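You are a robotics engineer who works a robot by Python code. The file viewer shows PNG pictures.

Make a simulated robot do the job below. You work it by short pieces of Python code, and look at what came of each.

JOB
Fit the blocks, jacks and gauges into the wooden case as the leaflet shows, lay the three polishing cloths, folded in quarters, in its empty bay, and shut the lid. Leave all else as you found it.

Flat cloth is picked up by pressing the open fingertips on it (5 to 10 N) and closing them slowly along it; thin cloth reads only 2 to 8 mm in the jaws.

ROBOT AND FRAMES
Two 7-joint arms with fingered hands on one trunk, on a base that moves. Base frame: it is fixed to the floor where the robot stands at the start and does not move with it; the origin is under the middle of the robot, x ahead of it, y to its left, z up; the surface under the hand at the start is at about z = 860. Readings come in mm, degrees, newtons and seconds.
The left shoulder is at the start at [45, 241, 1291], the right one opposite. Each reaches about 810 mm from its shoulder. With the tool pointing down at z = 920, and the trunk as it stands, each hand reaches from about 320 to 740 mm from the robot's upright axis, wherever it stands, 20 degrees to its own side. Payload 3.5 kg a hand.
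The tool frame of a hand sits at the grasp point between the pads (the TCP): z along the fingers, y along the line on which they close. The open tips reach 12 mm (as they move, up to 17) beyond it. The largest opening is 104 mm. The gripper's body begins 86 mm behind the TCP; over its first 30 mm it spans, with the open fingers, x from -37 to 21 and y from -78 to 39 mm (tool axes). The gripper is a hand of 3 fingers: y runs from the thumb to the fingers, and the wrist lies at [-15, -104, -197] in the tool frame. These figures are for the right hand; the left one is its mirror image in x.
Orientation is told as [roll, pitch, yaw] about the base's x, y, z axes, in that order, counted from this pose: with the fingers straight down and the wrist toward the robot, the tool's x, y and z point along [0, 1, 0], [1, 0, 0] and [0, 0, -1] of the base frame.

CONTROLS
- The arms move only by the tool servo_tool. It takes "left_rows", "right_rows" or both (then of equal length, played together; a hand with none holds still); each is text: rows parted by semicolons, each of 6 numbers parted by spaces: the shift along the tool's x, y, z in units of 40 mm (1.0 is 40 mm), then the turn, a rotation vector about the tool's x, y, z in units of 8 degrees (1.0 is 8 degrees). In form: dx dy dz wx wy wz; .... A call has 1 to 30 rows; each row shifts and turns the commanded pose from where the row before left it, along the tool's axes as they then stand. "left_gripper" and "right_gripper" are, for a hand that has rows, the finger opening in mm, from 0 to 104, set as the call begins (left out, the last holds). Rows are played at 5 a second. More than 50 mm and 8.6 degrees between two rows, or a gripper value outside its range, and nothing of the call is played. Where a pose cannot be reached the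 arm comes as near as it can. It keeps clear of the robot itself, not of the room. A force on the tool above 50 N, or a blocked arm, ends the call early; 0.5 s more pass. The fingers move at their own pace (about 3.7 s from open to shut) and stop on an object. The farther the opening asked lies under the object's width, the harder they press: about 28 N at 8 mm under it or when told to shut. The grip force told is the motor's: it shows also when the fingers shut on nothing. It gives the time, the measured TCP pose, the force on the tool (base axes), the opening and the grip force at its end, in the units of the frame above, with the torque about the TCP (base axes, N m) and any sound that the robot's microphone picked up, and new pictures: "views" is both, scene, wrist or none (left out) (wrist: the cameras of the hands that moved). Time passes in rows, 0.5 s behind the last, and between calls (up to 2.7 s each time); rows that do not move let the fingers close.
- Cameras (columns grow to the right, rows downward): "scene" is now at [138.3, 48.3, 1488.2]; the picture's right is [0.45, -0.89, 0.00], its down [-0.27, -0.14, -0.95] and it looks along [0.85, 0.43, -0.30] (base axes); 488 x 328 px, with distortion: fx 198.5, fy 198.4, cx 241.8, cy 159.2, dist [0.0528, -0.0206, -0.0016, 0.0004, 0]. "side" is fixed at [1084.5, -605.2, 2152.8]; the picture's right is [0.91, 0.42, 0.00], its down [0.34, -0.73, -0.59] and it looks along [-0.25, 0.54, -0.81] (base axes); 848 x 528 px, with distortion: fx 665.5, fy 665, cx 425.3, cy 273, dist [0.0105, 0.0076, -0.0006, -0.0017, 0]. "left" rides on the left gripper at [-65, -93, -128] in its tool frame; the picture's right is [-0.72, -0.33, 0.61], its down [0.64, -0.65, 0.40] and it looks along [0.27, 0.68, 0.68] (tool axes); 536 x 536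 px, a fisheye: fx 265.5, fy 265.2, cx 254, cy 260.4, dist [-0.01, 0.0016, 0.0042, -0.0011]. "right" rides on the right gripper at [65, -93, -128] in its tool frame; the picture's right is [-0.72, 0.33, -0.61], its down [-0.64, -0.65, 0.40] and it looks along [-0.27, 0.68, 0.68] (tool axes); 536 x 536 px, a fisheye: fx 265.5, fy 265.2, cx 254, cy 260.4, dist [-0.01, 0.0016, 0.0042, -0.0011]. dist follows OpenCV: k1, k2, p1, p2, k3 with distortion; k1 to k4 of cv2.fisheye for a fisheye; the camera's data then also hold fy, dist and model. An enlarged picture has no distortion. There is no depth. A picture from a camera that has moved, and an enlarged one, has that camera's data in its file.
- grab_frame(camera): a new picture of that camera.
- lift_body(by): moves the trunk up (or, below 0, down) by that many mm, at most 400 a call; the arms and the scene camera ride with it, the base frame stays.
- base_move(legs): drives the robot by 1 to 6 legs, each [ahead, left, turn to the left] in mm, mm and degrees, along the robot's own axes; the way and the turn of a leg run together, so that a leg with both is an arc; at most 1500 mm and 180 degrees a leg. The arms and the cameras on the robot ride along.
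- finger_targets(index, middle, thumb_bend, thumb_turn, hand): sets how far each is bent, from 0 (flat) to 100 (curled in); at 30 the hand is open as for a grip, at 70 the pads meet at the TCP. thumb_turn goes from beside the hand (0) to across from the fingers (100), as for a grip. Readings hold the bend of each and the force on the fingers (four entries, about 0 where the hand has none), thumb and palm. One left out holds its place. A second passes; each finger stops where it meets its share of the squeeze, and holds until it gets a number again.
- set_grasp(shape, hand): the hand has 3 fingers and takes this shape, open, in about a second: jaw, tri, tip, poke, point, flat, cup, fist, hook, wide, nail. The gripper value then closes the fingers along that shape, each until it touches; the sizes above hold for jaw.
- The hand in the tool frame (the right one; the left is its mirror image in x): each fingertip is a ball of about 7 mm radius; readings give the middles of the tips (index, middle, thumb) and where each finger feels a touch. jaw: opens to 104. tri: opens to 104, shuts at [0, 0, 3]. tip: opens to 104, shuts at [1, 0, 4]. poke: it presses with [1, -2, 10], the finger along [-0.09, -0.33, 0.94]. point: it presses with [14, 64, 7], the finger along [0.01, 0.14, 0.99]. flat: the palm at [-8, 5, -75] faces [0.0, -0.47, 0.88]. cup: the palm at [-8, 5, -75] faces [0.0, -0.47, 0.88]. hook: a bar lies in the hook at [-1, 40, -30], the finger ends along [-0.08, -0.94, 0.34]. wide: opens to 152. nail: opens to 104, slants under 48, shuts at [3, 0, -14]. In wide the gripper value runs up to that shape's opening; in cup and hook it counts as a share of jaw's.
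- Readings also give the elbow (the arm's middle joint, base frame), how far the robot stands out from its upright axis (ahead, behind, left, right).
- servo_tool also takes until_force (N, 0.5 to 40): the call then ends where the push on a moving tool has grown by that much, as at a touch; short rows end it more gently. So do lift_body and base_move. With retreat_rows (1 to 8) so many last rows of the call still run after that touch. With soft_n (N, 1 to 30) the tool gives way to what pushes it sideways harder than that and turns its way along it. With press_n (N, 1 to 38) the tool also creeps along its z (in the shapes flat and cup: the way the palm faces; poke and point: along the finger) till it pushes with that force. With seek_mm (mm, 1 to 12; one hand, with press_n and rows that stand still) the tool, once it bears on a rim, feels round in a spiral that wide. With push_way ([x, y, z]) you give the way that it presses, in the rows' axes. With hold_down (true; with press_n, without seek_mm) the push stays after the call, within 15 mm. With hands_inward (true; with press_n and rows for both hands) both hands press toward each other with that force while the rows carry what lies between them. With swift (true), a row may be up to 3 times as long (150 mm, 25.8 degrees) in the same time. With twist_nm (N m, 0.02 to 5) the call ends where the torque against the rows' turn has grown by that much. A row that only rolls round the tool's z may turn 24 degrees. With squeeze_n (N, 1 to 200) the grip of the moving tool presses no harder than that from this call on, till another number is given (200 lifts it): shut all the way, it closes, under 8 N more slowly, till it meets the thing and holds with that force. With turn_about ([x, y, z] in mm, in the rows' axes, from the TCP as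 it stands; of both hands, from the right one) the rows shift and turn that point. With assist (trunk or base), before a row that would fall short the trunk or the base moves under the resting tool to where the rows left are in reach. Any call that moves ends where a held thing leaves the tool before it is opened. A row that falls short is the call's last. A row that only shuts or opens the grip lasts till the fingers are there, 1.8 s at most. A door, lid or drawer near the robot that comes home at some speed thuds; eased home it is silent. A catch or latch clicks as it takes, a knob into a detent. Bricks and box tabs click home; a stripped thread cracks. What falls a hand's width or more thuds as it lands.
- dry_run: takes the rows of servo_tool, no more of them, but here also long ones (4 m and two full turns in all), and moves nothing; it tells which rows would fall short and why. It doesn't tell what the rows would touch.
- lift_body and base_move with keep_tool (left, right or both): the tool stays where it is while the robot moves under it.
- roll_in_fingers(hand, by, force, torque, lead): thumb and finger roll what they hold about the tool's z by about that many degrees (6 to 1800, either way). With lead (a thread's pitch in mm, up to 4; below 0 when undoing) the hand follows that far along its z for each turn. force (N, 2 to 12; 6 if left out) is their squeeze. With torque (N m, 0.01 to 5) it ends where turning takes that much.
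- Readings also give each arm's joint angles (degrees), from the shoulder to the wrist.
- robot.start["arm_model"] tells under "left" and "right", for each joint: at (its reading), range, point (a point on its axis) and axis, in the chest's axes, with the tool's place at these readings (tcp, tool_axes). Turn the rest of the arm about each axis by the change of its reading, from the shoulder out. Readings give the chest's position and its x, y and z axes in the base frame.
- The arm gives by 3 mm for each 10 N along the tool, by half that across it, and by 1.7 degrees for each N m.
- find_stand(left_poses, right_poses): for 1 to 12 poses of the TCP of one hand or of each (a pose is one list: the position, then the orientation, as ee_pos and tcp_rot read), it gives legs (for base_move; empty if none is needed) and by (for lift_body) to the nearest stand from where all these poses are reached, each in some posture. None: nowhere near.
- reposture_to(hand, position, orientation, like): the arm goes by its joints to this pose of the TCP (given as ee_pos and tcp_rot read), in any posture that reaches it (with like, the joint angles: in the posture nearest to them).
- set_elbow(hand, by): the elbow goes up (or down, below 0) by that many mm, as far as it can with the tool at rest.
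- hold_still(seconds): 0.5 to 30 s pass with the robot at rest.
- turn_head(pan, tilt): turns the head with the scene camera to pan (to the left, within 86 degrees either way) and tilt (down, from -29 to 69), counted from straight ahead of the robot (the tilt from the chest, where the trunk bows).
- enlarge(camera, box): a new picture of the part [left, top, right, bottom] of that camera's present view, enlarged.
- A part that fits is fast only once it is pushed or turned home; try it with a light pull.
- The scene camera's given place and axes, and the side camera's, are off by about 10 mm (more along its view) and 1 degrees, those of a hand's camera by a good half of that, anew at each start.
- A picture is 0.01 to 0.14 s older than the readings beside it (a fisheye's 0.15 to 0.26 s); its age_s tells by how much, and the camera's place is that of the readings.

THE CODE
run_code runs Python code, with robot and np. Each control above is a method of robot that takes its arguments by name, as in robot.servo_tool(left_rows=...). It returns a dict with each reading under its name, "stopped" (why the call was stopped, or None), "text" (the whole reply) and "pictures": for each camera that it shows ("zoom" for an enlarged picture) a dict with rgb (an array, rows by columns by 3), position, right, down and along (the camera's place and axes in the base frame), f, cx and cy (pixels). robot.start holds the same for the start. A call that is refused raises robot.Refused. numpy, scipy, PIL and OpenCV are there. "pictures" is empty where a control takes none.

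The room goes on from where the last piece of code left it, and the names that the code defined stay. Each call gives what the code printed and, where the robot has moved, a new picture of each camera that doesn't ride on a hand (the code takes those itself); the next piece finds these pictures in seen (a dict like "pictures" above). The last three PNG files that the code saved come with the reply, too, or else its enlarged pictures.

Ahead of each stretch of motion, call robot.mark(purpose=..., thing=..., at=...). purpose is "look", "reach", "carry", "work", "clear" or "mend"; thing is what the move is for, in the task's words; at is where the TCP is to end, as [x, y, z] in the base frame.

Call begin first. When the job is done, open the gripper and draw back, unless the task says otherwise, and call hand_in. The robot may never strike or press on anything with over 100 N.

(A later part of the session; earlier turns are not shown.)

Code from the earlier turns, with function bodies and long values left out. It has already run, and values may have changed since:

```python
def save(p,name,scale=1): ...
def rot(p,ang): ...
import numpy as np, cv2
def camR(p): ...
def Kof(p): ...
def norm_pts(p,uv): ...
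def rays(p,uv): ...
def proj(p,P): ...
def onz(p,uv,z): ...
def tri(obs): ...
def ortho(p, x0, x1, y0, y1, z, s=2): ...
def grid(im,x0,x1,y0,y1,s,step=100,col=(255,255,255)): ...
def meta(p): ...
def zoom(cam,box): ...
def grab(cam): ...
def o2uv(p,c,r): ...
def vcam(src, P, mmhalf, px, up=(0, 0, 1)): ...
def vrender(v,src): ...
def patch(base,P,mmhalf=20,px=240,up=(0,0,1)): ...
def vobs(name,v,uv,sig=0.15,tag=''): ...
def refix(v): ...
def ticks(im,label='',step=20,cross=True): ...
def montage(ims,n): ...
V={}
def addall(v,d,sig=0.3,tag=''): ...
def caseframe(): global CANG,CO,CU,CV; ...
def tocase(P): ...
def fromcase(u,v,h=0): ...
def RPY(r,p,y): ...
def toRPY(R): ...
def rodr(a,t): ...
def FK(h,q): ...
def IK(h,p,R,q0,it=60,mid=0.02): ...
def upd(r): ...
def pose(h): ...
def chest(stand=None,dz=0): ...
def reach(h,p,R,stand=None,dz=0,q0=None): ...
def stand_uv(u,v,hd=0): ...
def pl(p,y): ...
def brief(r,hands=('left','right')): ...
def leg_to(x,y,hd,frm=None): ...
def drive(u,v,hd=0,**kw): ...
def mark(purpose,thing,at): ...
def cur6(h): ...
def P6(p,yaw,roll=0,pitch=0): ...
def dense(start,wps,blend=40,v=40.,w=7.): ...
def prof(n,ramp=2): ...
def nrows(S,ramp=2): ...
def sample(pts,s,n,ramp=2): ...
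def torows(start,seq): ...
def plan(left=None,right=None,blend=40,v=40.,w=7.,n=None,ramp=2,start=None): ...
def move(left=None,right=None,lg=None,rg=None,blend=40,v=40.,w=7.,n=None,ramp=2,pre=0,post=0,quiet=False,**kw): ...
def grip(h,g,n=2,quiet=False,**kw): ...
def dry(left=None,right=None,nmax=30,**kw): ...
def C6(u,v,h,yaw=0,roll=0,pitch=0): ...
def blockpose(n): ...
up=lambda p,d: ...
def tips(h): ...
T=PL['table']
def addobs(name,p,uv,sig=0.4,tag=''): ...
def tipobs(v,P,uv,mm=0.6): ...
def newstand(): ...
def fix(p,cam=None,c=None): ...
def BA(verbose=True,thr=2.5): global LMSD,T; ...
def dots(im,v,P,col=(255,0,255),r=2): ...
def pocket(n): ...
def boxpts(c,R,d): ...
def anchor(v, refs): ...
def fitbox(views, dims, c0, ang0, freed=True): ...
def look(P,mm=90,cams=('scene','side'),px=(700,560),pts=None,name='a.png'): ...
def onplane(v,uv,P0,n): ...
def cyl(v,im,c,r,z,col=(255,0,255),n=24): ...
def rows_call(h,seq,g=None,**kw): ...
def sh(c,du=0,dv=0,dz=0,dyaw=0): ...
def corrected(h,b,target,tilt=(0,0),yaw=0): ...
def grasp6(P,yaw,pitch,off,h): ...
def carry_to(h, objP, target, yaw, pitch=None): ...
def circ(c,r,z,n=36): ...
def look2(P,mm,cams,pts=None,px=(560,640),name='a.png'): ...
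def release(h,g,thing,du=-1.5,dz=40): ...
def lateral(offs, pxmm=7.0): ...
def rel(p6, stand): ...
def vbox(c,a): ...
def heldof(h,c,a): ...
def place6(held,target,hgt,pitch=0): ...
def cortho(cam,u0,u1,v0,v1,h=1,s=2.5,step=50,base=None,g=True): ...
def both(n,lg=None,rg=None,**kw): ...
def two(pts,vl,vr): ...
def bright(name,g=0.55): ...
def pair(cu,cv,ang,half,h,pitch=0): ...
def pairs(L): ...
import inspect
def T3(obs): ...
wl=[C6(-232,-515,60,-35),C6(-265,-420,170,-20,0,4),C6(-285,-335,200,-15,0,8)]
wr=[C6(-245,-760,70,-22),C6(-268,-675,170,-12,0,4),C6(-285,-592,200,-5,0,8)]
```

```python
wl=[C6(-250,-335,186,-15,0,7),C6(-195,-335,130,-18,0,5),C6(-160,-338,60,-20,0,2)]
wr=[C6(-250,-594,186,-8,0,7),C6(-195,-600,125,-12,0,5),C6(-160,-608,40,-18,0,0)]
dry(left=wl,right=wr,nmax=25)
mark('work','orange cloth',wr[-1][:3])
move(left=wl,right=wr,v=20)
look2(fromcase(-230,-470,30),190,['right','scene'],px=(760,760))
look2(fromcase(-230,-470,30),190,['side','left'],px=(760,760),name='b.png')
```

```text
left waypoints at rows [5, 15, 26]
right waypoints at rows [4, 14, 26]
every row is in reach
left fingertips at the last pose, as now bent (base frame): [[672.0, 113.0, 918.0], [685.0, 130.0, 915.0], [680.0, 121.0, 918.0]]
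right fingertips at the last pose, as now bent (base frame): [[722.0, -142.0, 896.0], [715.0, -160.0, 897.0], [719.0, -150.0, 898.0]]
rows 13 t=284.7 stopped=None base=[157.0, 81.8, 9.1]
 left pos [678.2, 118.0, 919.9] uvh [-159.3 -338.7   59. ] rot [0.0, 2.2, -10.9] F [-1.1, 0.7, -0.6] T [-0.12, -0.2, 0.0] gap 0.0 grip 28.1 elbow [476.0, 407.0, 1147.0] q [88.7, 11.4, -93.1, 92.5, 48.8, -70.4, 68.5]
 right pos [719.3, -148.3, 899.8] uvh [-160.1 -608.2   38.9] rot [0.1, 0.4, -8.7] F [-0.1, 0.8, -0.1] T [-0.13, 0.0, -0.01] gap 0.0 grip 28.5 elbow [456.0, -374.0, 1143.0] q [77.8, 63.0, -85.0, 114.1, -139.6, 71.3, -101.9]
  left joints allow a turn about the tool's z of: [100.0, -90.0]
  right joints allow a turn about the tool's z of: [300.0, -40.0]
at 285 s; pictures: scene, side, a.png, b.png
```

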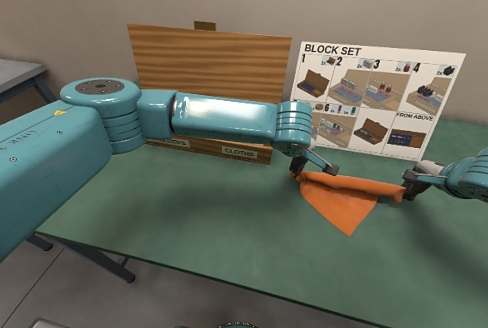

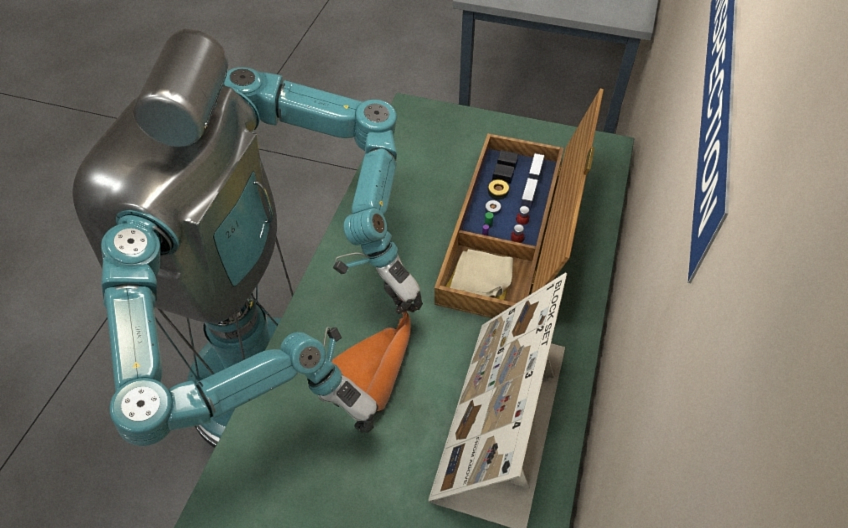

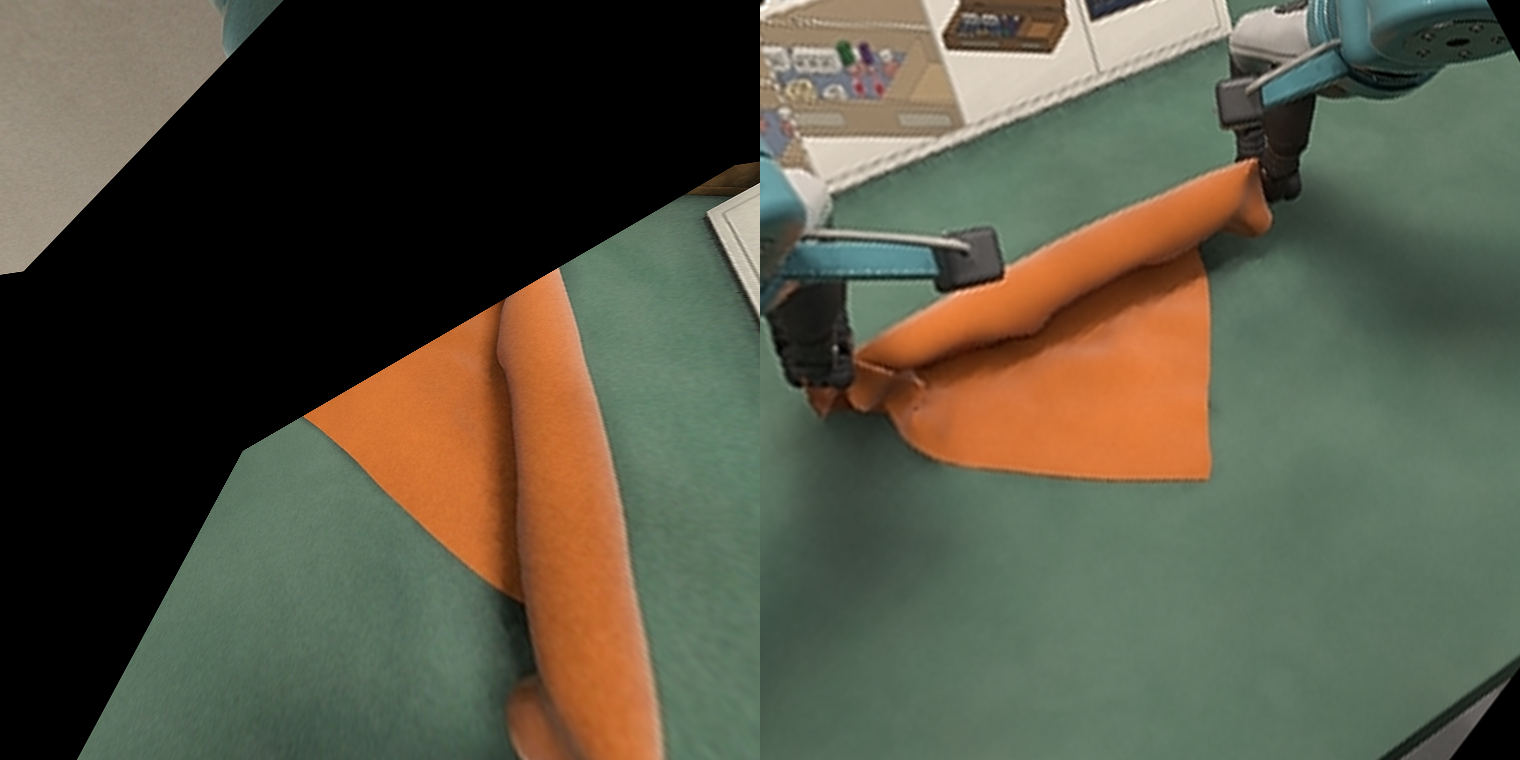

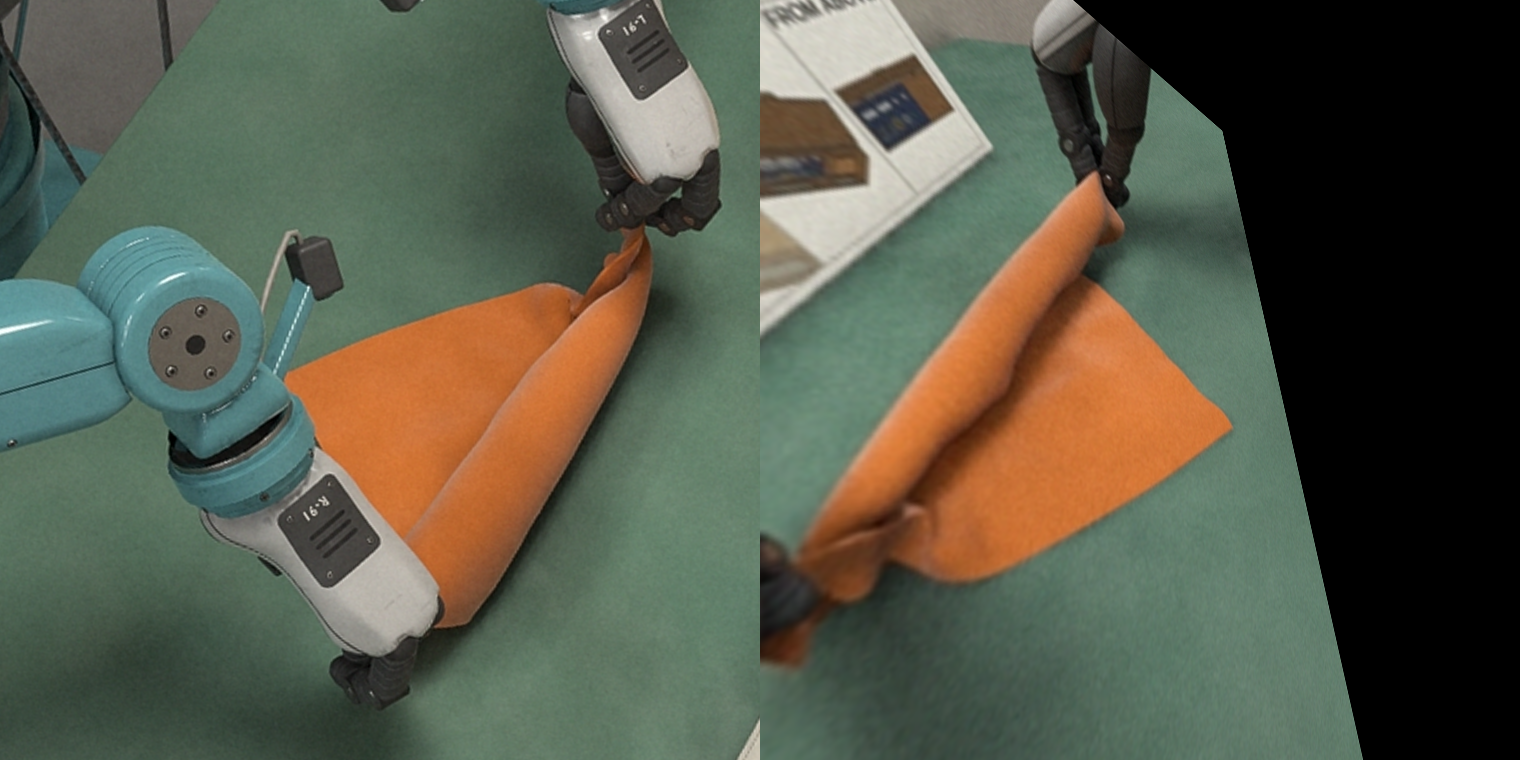

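```python
print('alpha',T3([('c',(1210-760,480)),('l',(1233-760,427))]))
for k,uv in [('c',(1210-760,480)),('c',(1100-760,478)),('c',(950-760,464)),('c',(1208-760,380)),('c',(1208-760,280)),('l',(1233-760,427)),('l',(985-760,578)),('l',(1100-760,288)),('s',(290,372)),('s',(535,285))]:
    print(k,uv,np.round(tocase(onz(V[k],np.array(uv,float),T+1)[0]),1))
a=cortho('scene',-380,-100,-660,-300,h=2,s=2.1); b=cortho('left',-380,-100,-660,-300,h=2,s=2.1)
save(np.hstack([a,b]),'a.png')
```

```text
alpha (array([-282.1, -477. ,   -1.6]), [0.2, 0.2])
c (450, 480) [-283.5 -475.7    1. ]
c (340, 478) [-251.4 -431.3    1. ]
c (190, 464) [-201.5 -373.9    1. ]
c (448, 380) [-231.7 -513.2    1. ]
c (448, 280) [-172.6 -557.5    1. ]
l (473, 427) [-281.8 -475.7    1. ]
l (225, 578) [-193.6 -368.2    1. ]
l (340, 288) [-171.2 -556.6    1. ]
s (290, 372) [-280.4 -473.4    1. ]
s (535, 285) [-194.6 -366.2    1. ]
at 285 s; pictures: a.png
```

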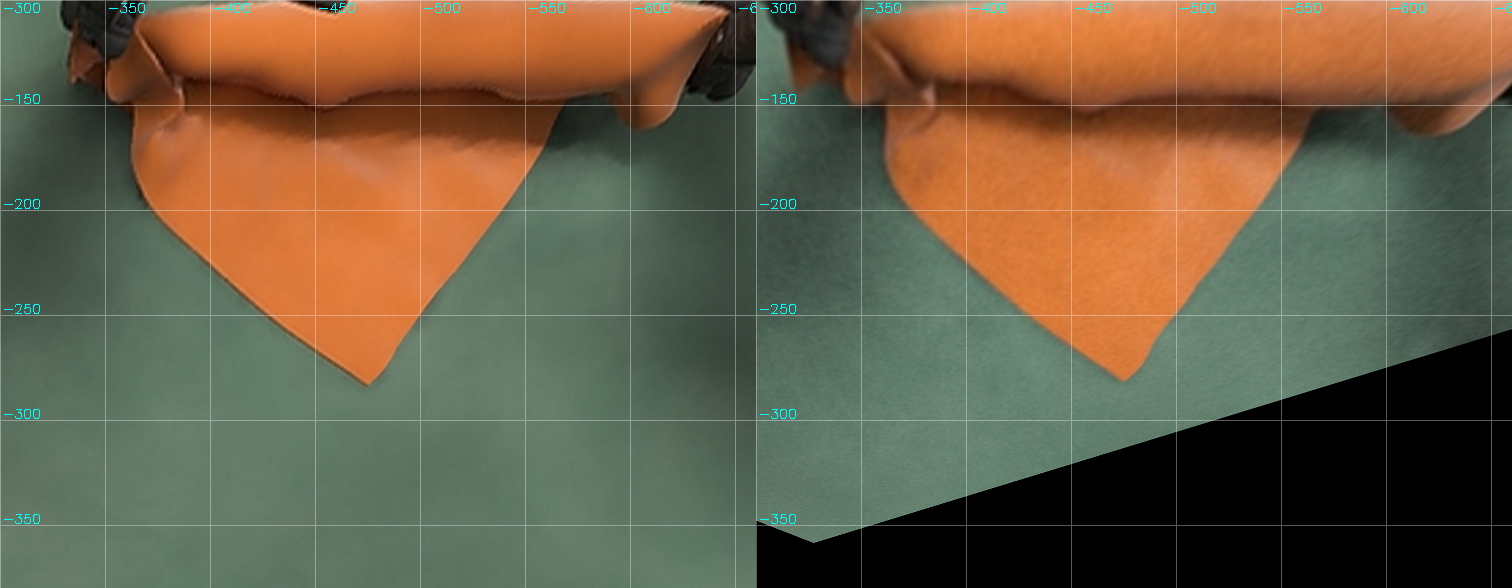

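```python
wr=[C6(-160,-612,28,-18),C6(-160,-622,26,-18),C6(-165,-640,60,-20),C6(-215,-570,95,-30),C6(-253,-482,45,-36)]
wl=[C6(-160,-338,60,-22),C6(-160,-316,72,-40)]
dry(left=wl,right=wr,nmax=25)
mark('clear','orange cloth',wr[2][:3])
rows_call('right',[C6(-160,-609,34,-18),C6(-160,-610,28,-18),C6(-160,-612,25,-18),C6(-160,-616,25,-18),C6(-160,-626,30,-18)],30)
look2(fromcase(-165,-600,20),80,['right','scene'],px=(760,760))
```

```text
left waypoints at rows [4, 26]
right waypoints at rows [1, 3, 7, 15, 26]
every row is in reach
left fingertips at the last pose, as now bent (base frame): [[667.0, 137.0, 931.0], [685.0, 148.0, 928.0], [677.0, 142.0, 931.0]]
right fingertips at the last pose, as now bent (base frame): [[613.0, -32.0, 902.0], [601.0, -47.0, 903.0], [607.0, -39.0, 904.0]]
t=286.5 stopped=None base=[157.0, 81.8, 9.1]
 right pos [721.9, -166.3, 891.7] uvh [-160.4 -626.4   30.8] rot [-0.1, -0.2, -9.5] F [-0.6, 1.0, 0.0] T [-0.13, -0.06, -0.08] gap 31.0 grip 0.1 elbow [448.0, -381.0, 1142.0] q [76.4, 64.9, -85.2, 113.1, -140.9, 69.0, -102.3]
  right joints allow a turn about the tool's z of: [300.0, -40.0]
at 287 s; pictures: scene, side, a.png
```

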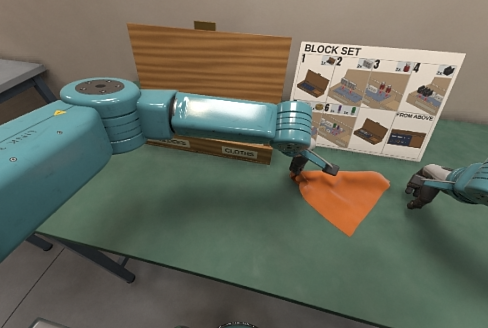

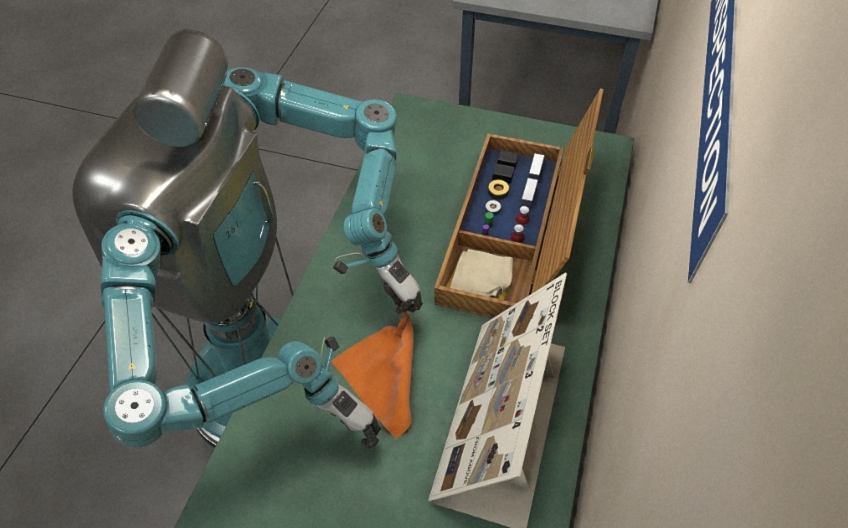

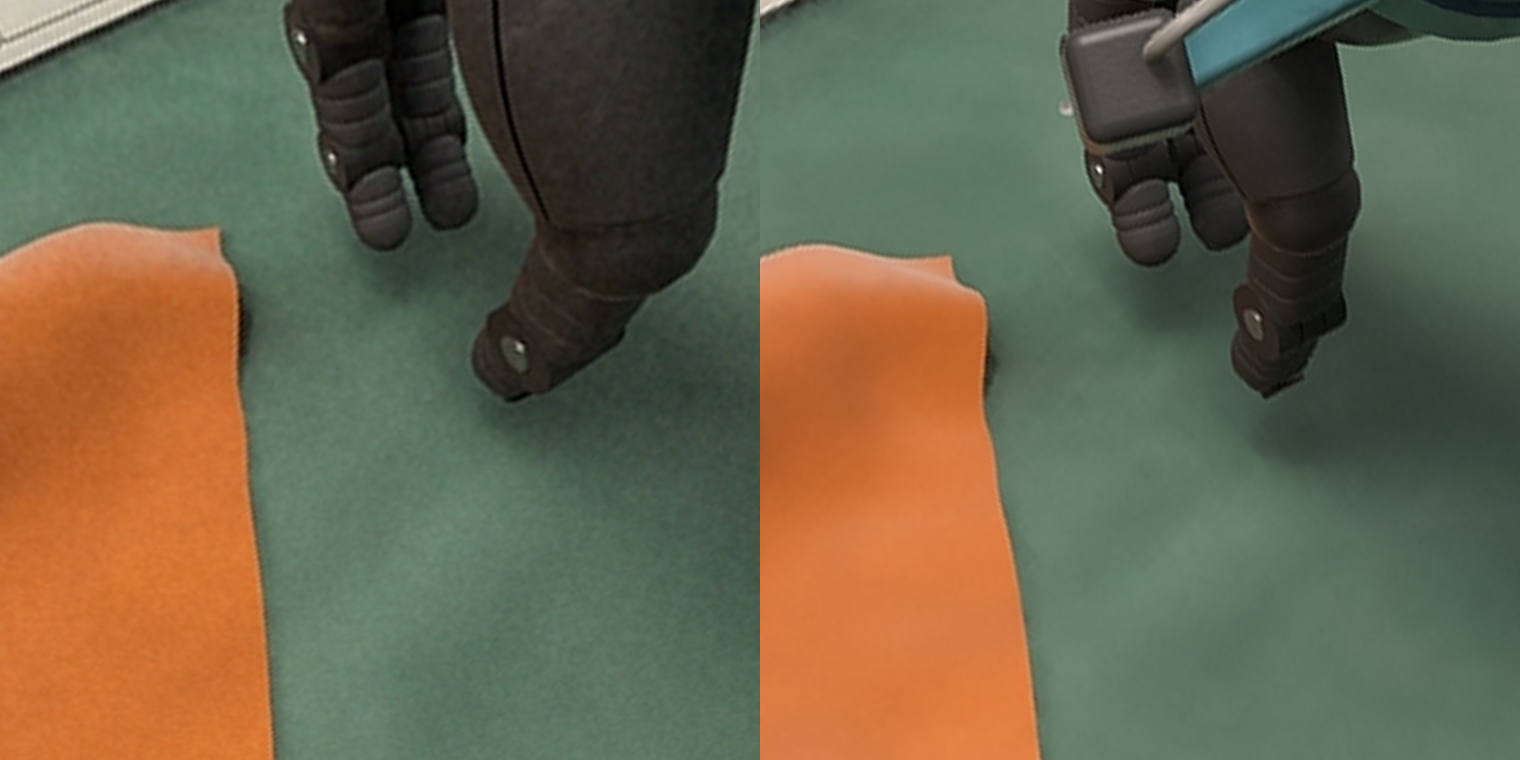

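```python
wr=[C6(-185,-605,62,-23),C6(-235,-525,65,-32),C6(-253,-482,42,-36)]
wl=[C6(-160,-318,72,-40)]
mark('reach','orange cloth',wr[-1][:3])
move(left=wl,right=wr,v=28,w=4)
look2(fromcase(-255,-476,10),70,['right','scene','left'],px=(520,600))
a=cortho('side',-330,-40,-660,-280,h=2,s=2); b=cortho('scene',-330,-40,-660,-280,h=2,s=2)
save(np.hstack([a,b]),'b.png')
```

```text
rows 9 t=288.7 stopped=None base=[157.0, 81.8, 9.1]
 left pos [674.6, 138.4, 932.9] uvh [-159.7 -318.    72. ] rot [0.0, -0.1, -31.4] F [-0.4, -0.1, -0.5] T [-0.01, -0.09, 0.03] gap 0.0 grip 28.1 elbow [461.0, 451.0, 1158.0] q [90.4, 20.1, -93.4, 96.4, 57.3, -56.3, 45.0]
 right pos [607.3, -38.3, 902.6] uvh [-253.7 -482.1   41.7] rot [0.1, -0.1, -26.7] F [0.0, 1.1, 0.1] T [-0.15, 0.0, -0.07] gap 31.0 grip 0.1 elbow [526.0, -283.0, 1129.0] q [82.3, 41.1, -95.4, 130.1, -139.5, 107.2, -57.5]
  left joints allow a turn about the tool's z of: [100.0, -120.0]
  right joints allow a turn about the tool's z of: [260.0, -90.0]
at 289 s; pictures: scene, side, a.png, b.png
```

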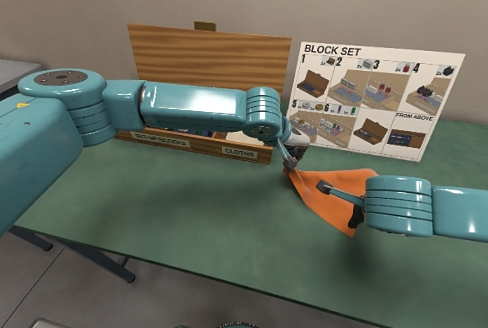

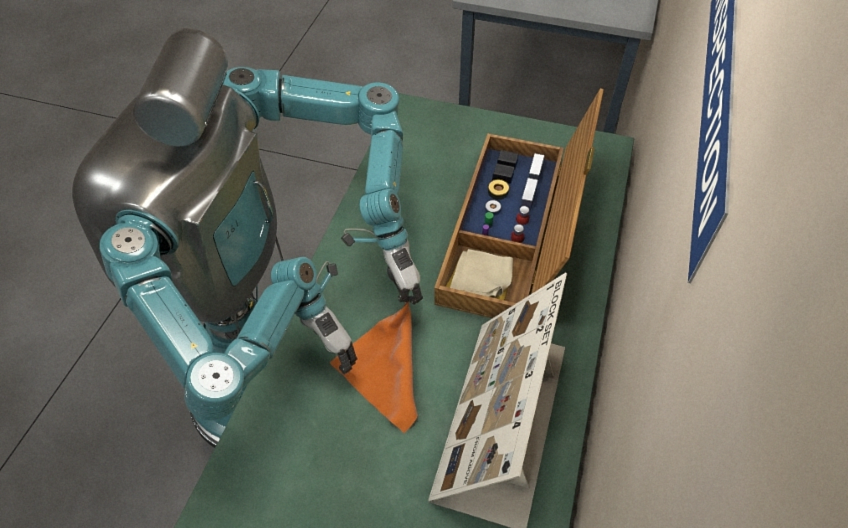

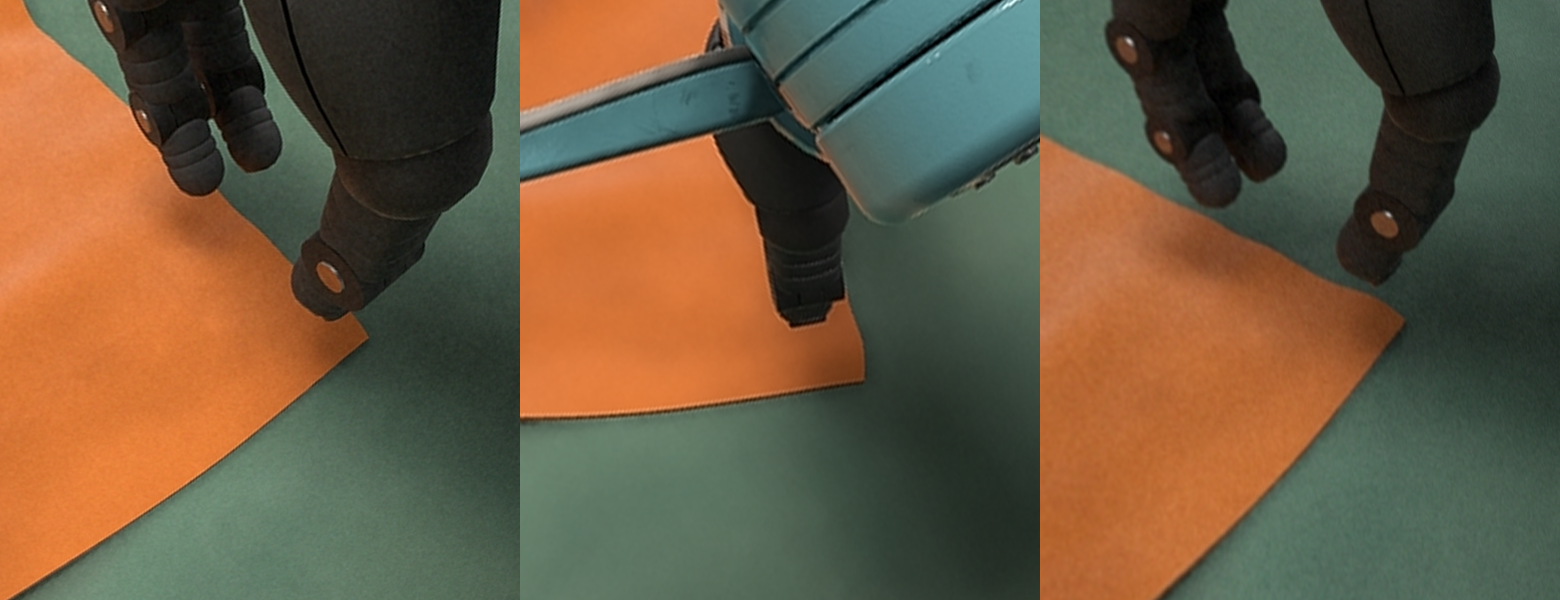

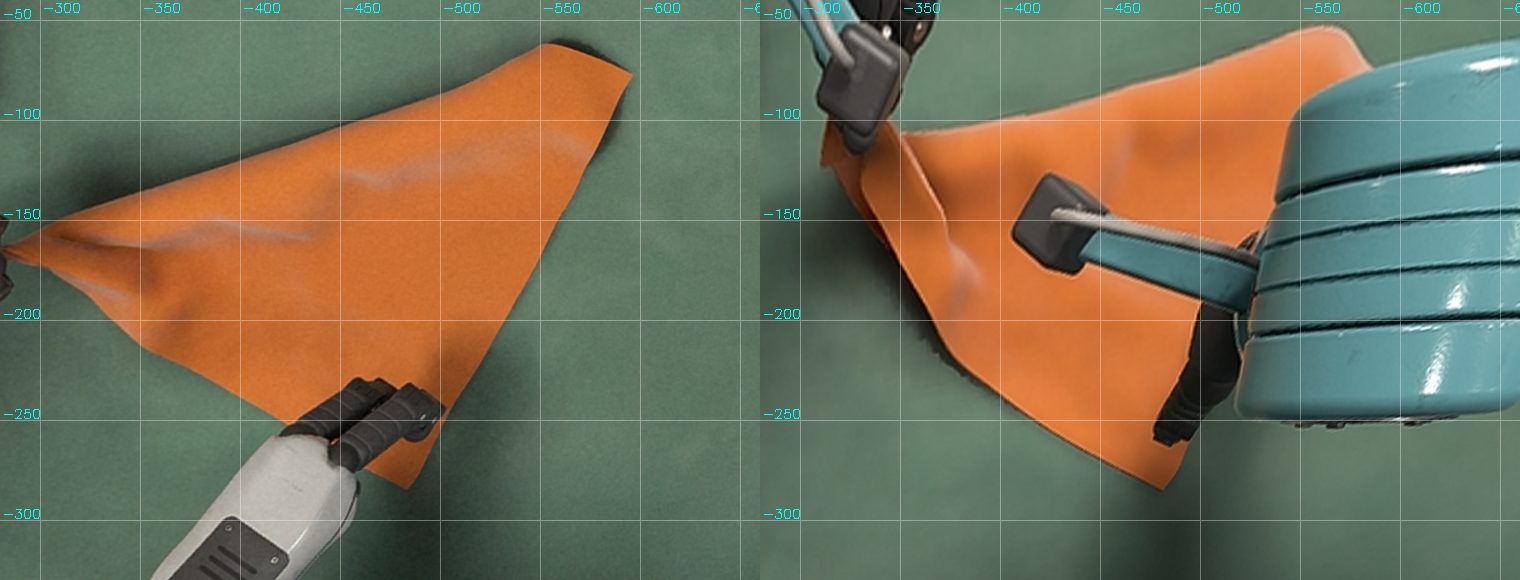

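```python
g=C6(-256,-479,14,-30)
mark('reach','orange cloth',g[:3])
move(right=[g],v=12)
mark('work','orange cloth',g[:3])
grip('right',30,n=3,press_n=7)
grip('right',0,n=8,press_n=7)
look2(fromcase(-255,-476,10),60,['right','left'],px=(760,760))
```

```text
rows 5 t=290.0 stopped=None base=[157.0, 81.8, 9.1]
 right pos [604.6, -35.0, 875.1] uvh [-255.8 -478.4   14.2] rot [-0.3, 0.2, -21.4] F [-0.2, 0.5, 0.1] T [-0.08, -0.02, -0.02] gap 31.0 grip 0.1 elbow [526.0, -283.0, 1130.0] q [83.4, 41.1, -102.5, 129.1, -143.4, 100.4, -58.6]
  right joints allow a turn about the tool's z of: [270.0, -90.0]
t=291.1 stopped=None base=[157.0, 81.8, 9.1]
 right pos [605.8, -34.8, 872.4] uvh [-254.6 -478.4   11.5] rot [-0.2, -0.2, -21.5] F [0.2, -0.7, 8.3] T [-0.11, -0.11, -0.05] gap 30.2 grip 0.0 elbow [525.0, -282.0, 1129.0] q [83.0, 40.9, -102.8, 128.7, -144.3, 100.2, -58.4]
  left_mean force: [-0.64, 0.76, -0.66]
  right_mean force: [-0.18, 0.04, 4.79]
  right joints allow a turn about the tool's z of: [270.0, -90.0]
  tips [[5.6, 20.4, 4.2], [-11.2, 22.2, 3.6], [0.1, -23.1, 2.6]] ff [0.0, 0.1, 0.0, 0.0, 0.0, 0.1]
t=294.4 stopped=None base=[157.0, 81.8, 9.1]
 right pos [605.0, -35.2, 872.7] uvh [-255.5 -478.7   11.8] rot [-0.2, 0.1, -21.4] F [-0.2, 0.2, 7.4] T [-0.07, 0.1, -0.05] gap 0.0 grip 28.1 elbow [525.0, -284.0, 1129.0] q [83.1, 41.2, -102.7, 128.9, -144.0, 100.0, -58.5]
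  left_mean force: [-0.81, 0.75, -0.64]
  right_mean force: [-0.42, 0.83, 6.98]
  right joints allow a turn about the tool's z of: [270.0, -90.0]
  tips [[6.5, 2.4, 4.0], [-10.4, -0.4, 2.8], [0.8, -8.3, 3.1]] ff [0.0, 0.0, 0.0, 0.0, 0.0, 0.0]
at 294 s; pictures: scene, side, a.png
```

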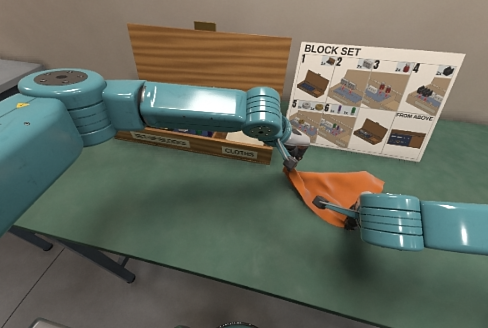

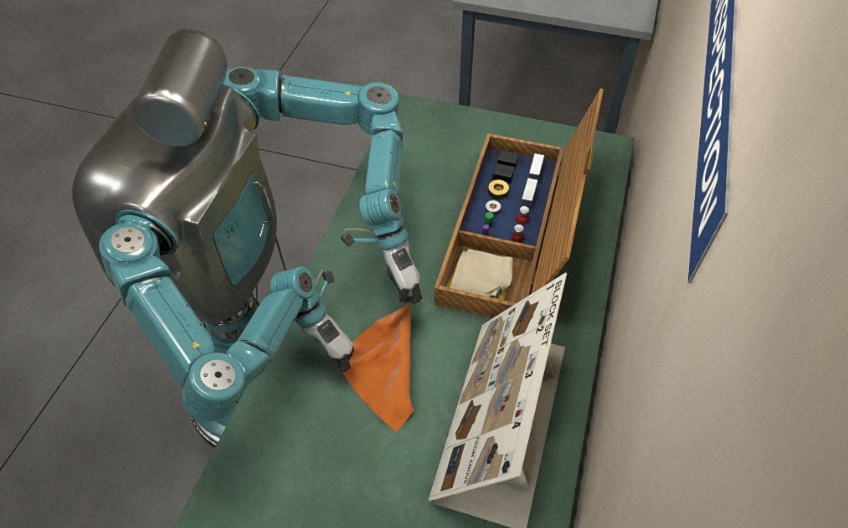

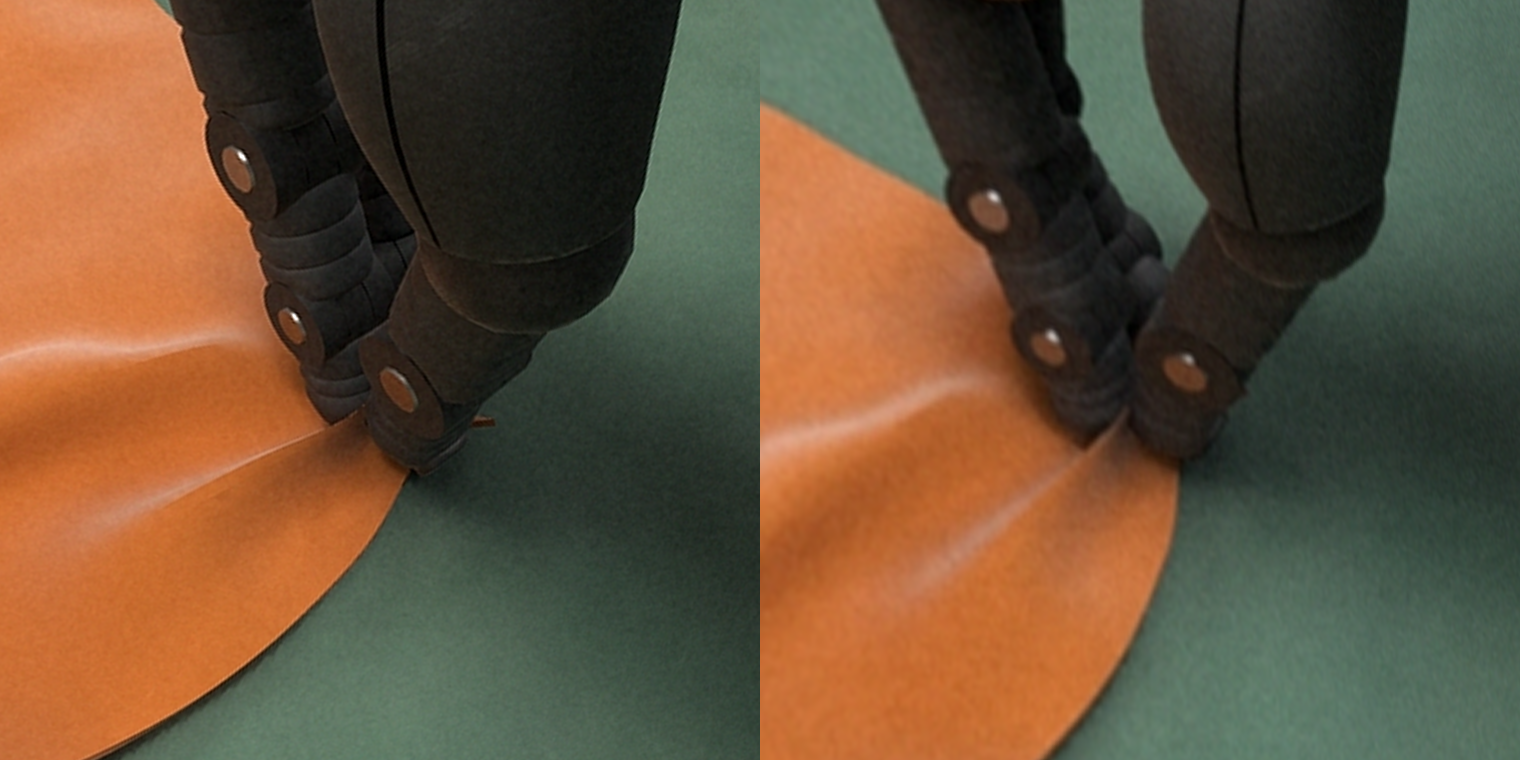

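```python
P=pairs([(-215,-392,-28,99,110,2),(-270,-335,-12,100,225,10),(-310,-300,0,100,275,15)])
dry(**P,nmax=26)
r=robot.dry_run
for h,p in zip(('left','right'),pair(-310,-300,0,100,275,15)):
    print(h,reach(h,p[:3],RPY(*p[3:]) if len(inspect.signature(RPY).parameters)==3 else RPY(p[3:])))
```

```text
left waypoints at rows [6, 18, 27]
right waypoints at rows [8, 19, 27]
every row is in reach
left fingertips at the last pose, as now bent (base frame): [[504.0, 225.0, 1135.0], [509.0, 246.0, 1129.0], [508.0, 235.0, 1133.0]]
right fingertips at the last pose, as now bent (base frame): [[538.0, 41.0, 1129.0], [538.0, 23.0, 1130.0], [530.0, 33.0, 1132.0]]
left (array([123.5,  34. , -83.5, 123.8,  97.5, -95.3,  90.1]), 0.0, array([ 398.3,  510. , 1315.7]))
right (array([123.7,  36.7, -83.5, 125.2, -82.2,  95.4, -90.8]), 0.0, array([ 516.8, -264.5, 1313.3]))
at 294 s; pictures: scene, side
```

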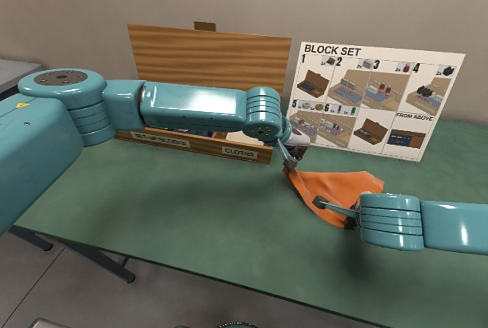

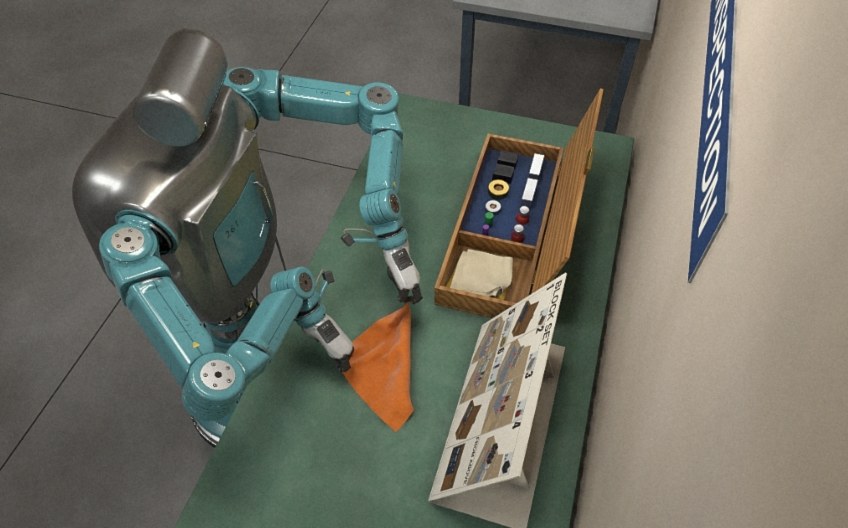

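```python
mark('work','orange cloth',P['left'][-1][:3])
move(**P,v=24,w=4)
look2(fromcase(-310,-300,150),170,['scene','side'],px=(760,760))
save(np.hstack([grab('left')['rgb'],grab('right')['rgb']]),'b.png')
```

```text
rows 16 t=298.1 stopped=None base=[157.0, 81.8, 9.1]
 left pos [507.2, 231.9, 1136.0] uvh [-310.5 -199.6  275.1] rot [-0.2, 14.8, 9.0] F [-0.1, 0.7, -1.1] T [-0.09, -0.05, -0.04] gap 0.0 grip 27.8 elbow [407.0, 510.0, 1300.0] q [119.4, 33.6, -78.9, 124.1, 95.8, -99.0, 90.8]
 right pos [538.3, 33.5, 1133.6] uvh [-310.7 -400.5  272.7] rot [-0.1, 15.0, 9.0] F [0.6, 1.4, -0.6] T [-0.19, 0.09, -0.04] gap 0.0 grip 28.8 elbow [528.0, -260.0, 1290.0] q [117.3, 36.0, -76.9, 125.6, -84.7, 100.7, -89.9]
  left joints allow a turn about the tool's z of: [190.0, -130.0]
  right joints allow a turn about the tool's z of: [310.0, -70.0]
at 299 s; pictures: scene, side, a.png, b.png
```

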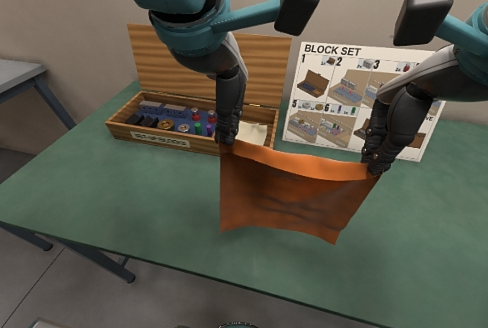

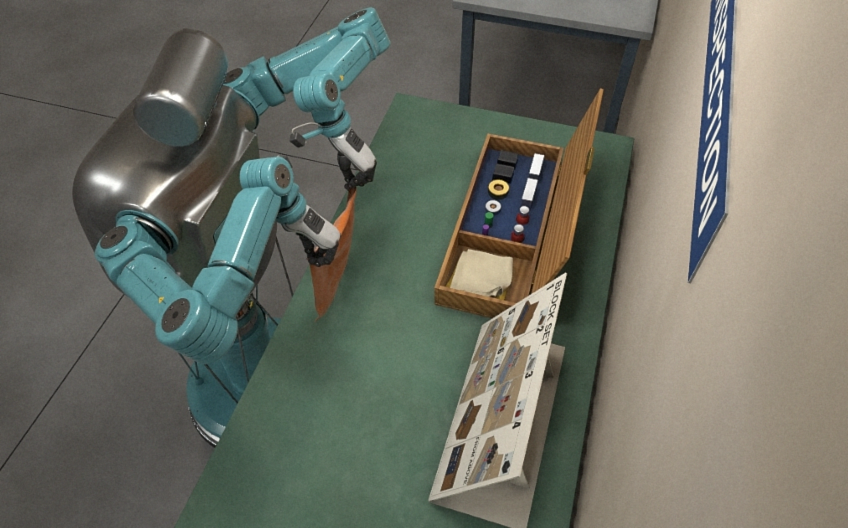

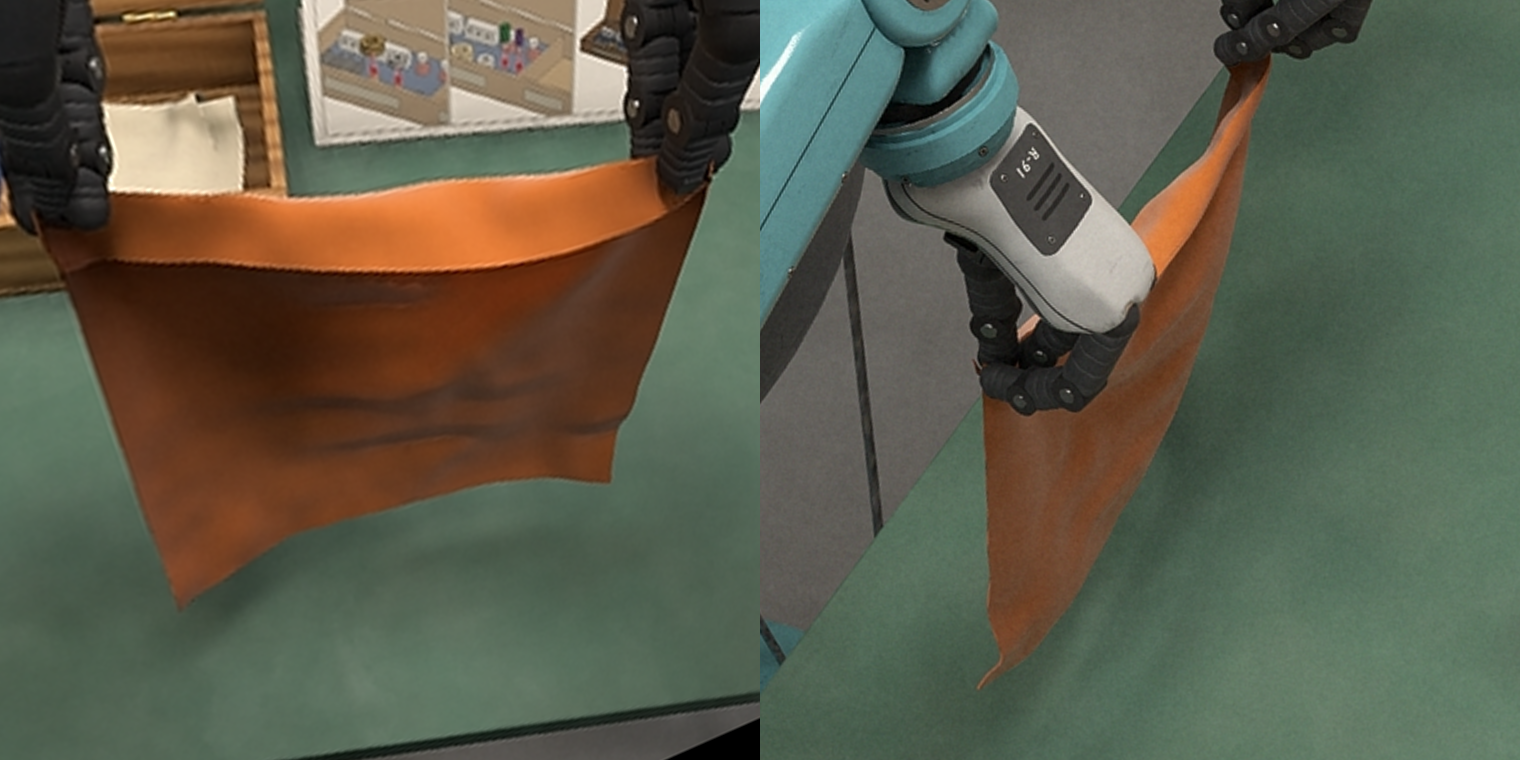

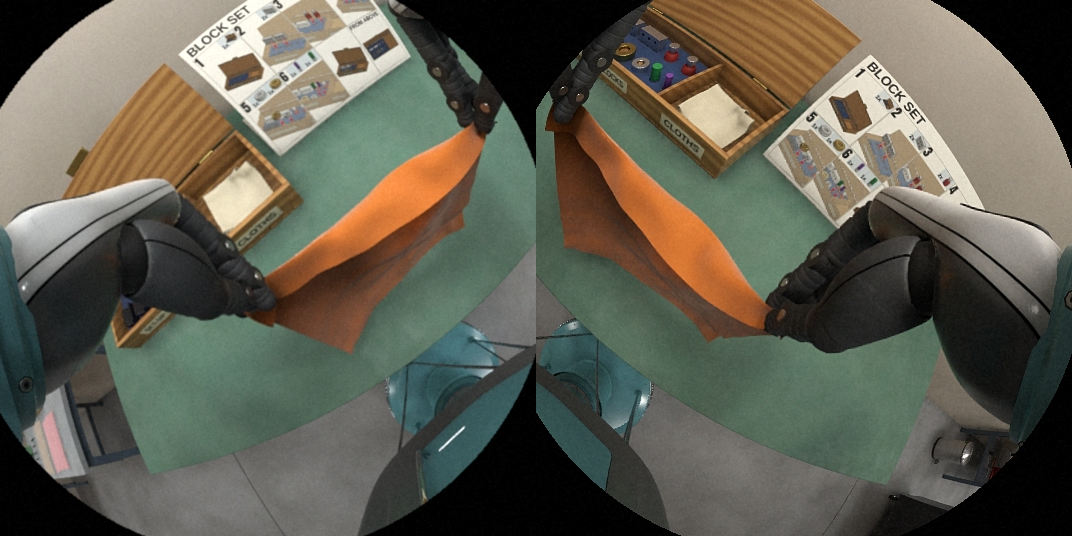

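```python
V['L']=grab('left'); V['R']=grab('right')
print('BL',T3([('c',(180,610)),('L',(353,352)),('R',(566-536,247))]))
print('BR',T3([('c',(611,483)),('L',(465,226)),('R',(711-536,341)),('s',(979-760,688))]))
print('TL',T3([('c',(65,273)),('R',(547-536,130))]))
look2(fromcase(-312,-205,260),45,['scene','left','right'],px=(520,560))
look2(fromcase(-312,-395,260),45,['scene','left','right'],px=(520,560),name='b.png')
print([tocase(t) for t in tips('left')],[tocase(t) for t in tips('right')])
```

```text
BL (array([-366.9, -192.1,   65. ]), [4.8, 6.6, 6.7])
BR (array([-330.9, -423.9,   53.8]), [0.8, 5.5, 4.4, 4.5])
TL (array([-330.3, -195.3,  266.8]), [3.8, 3.8])
[array([-314.4, -204.8,  274.3]), array([-307.1, -186.7,  269.1]), array([-306.8, -196.5,  273.1])] [array([-308.8, -393.3,  267.9]), array([-313.1, -411.8,  271.8]), array([-319.5, -399.7,  271.9])]
at 301 s; pictures: a.png, b.png
```

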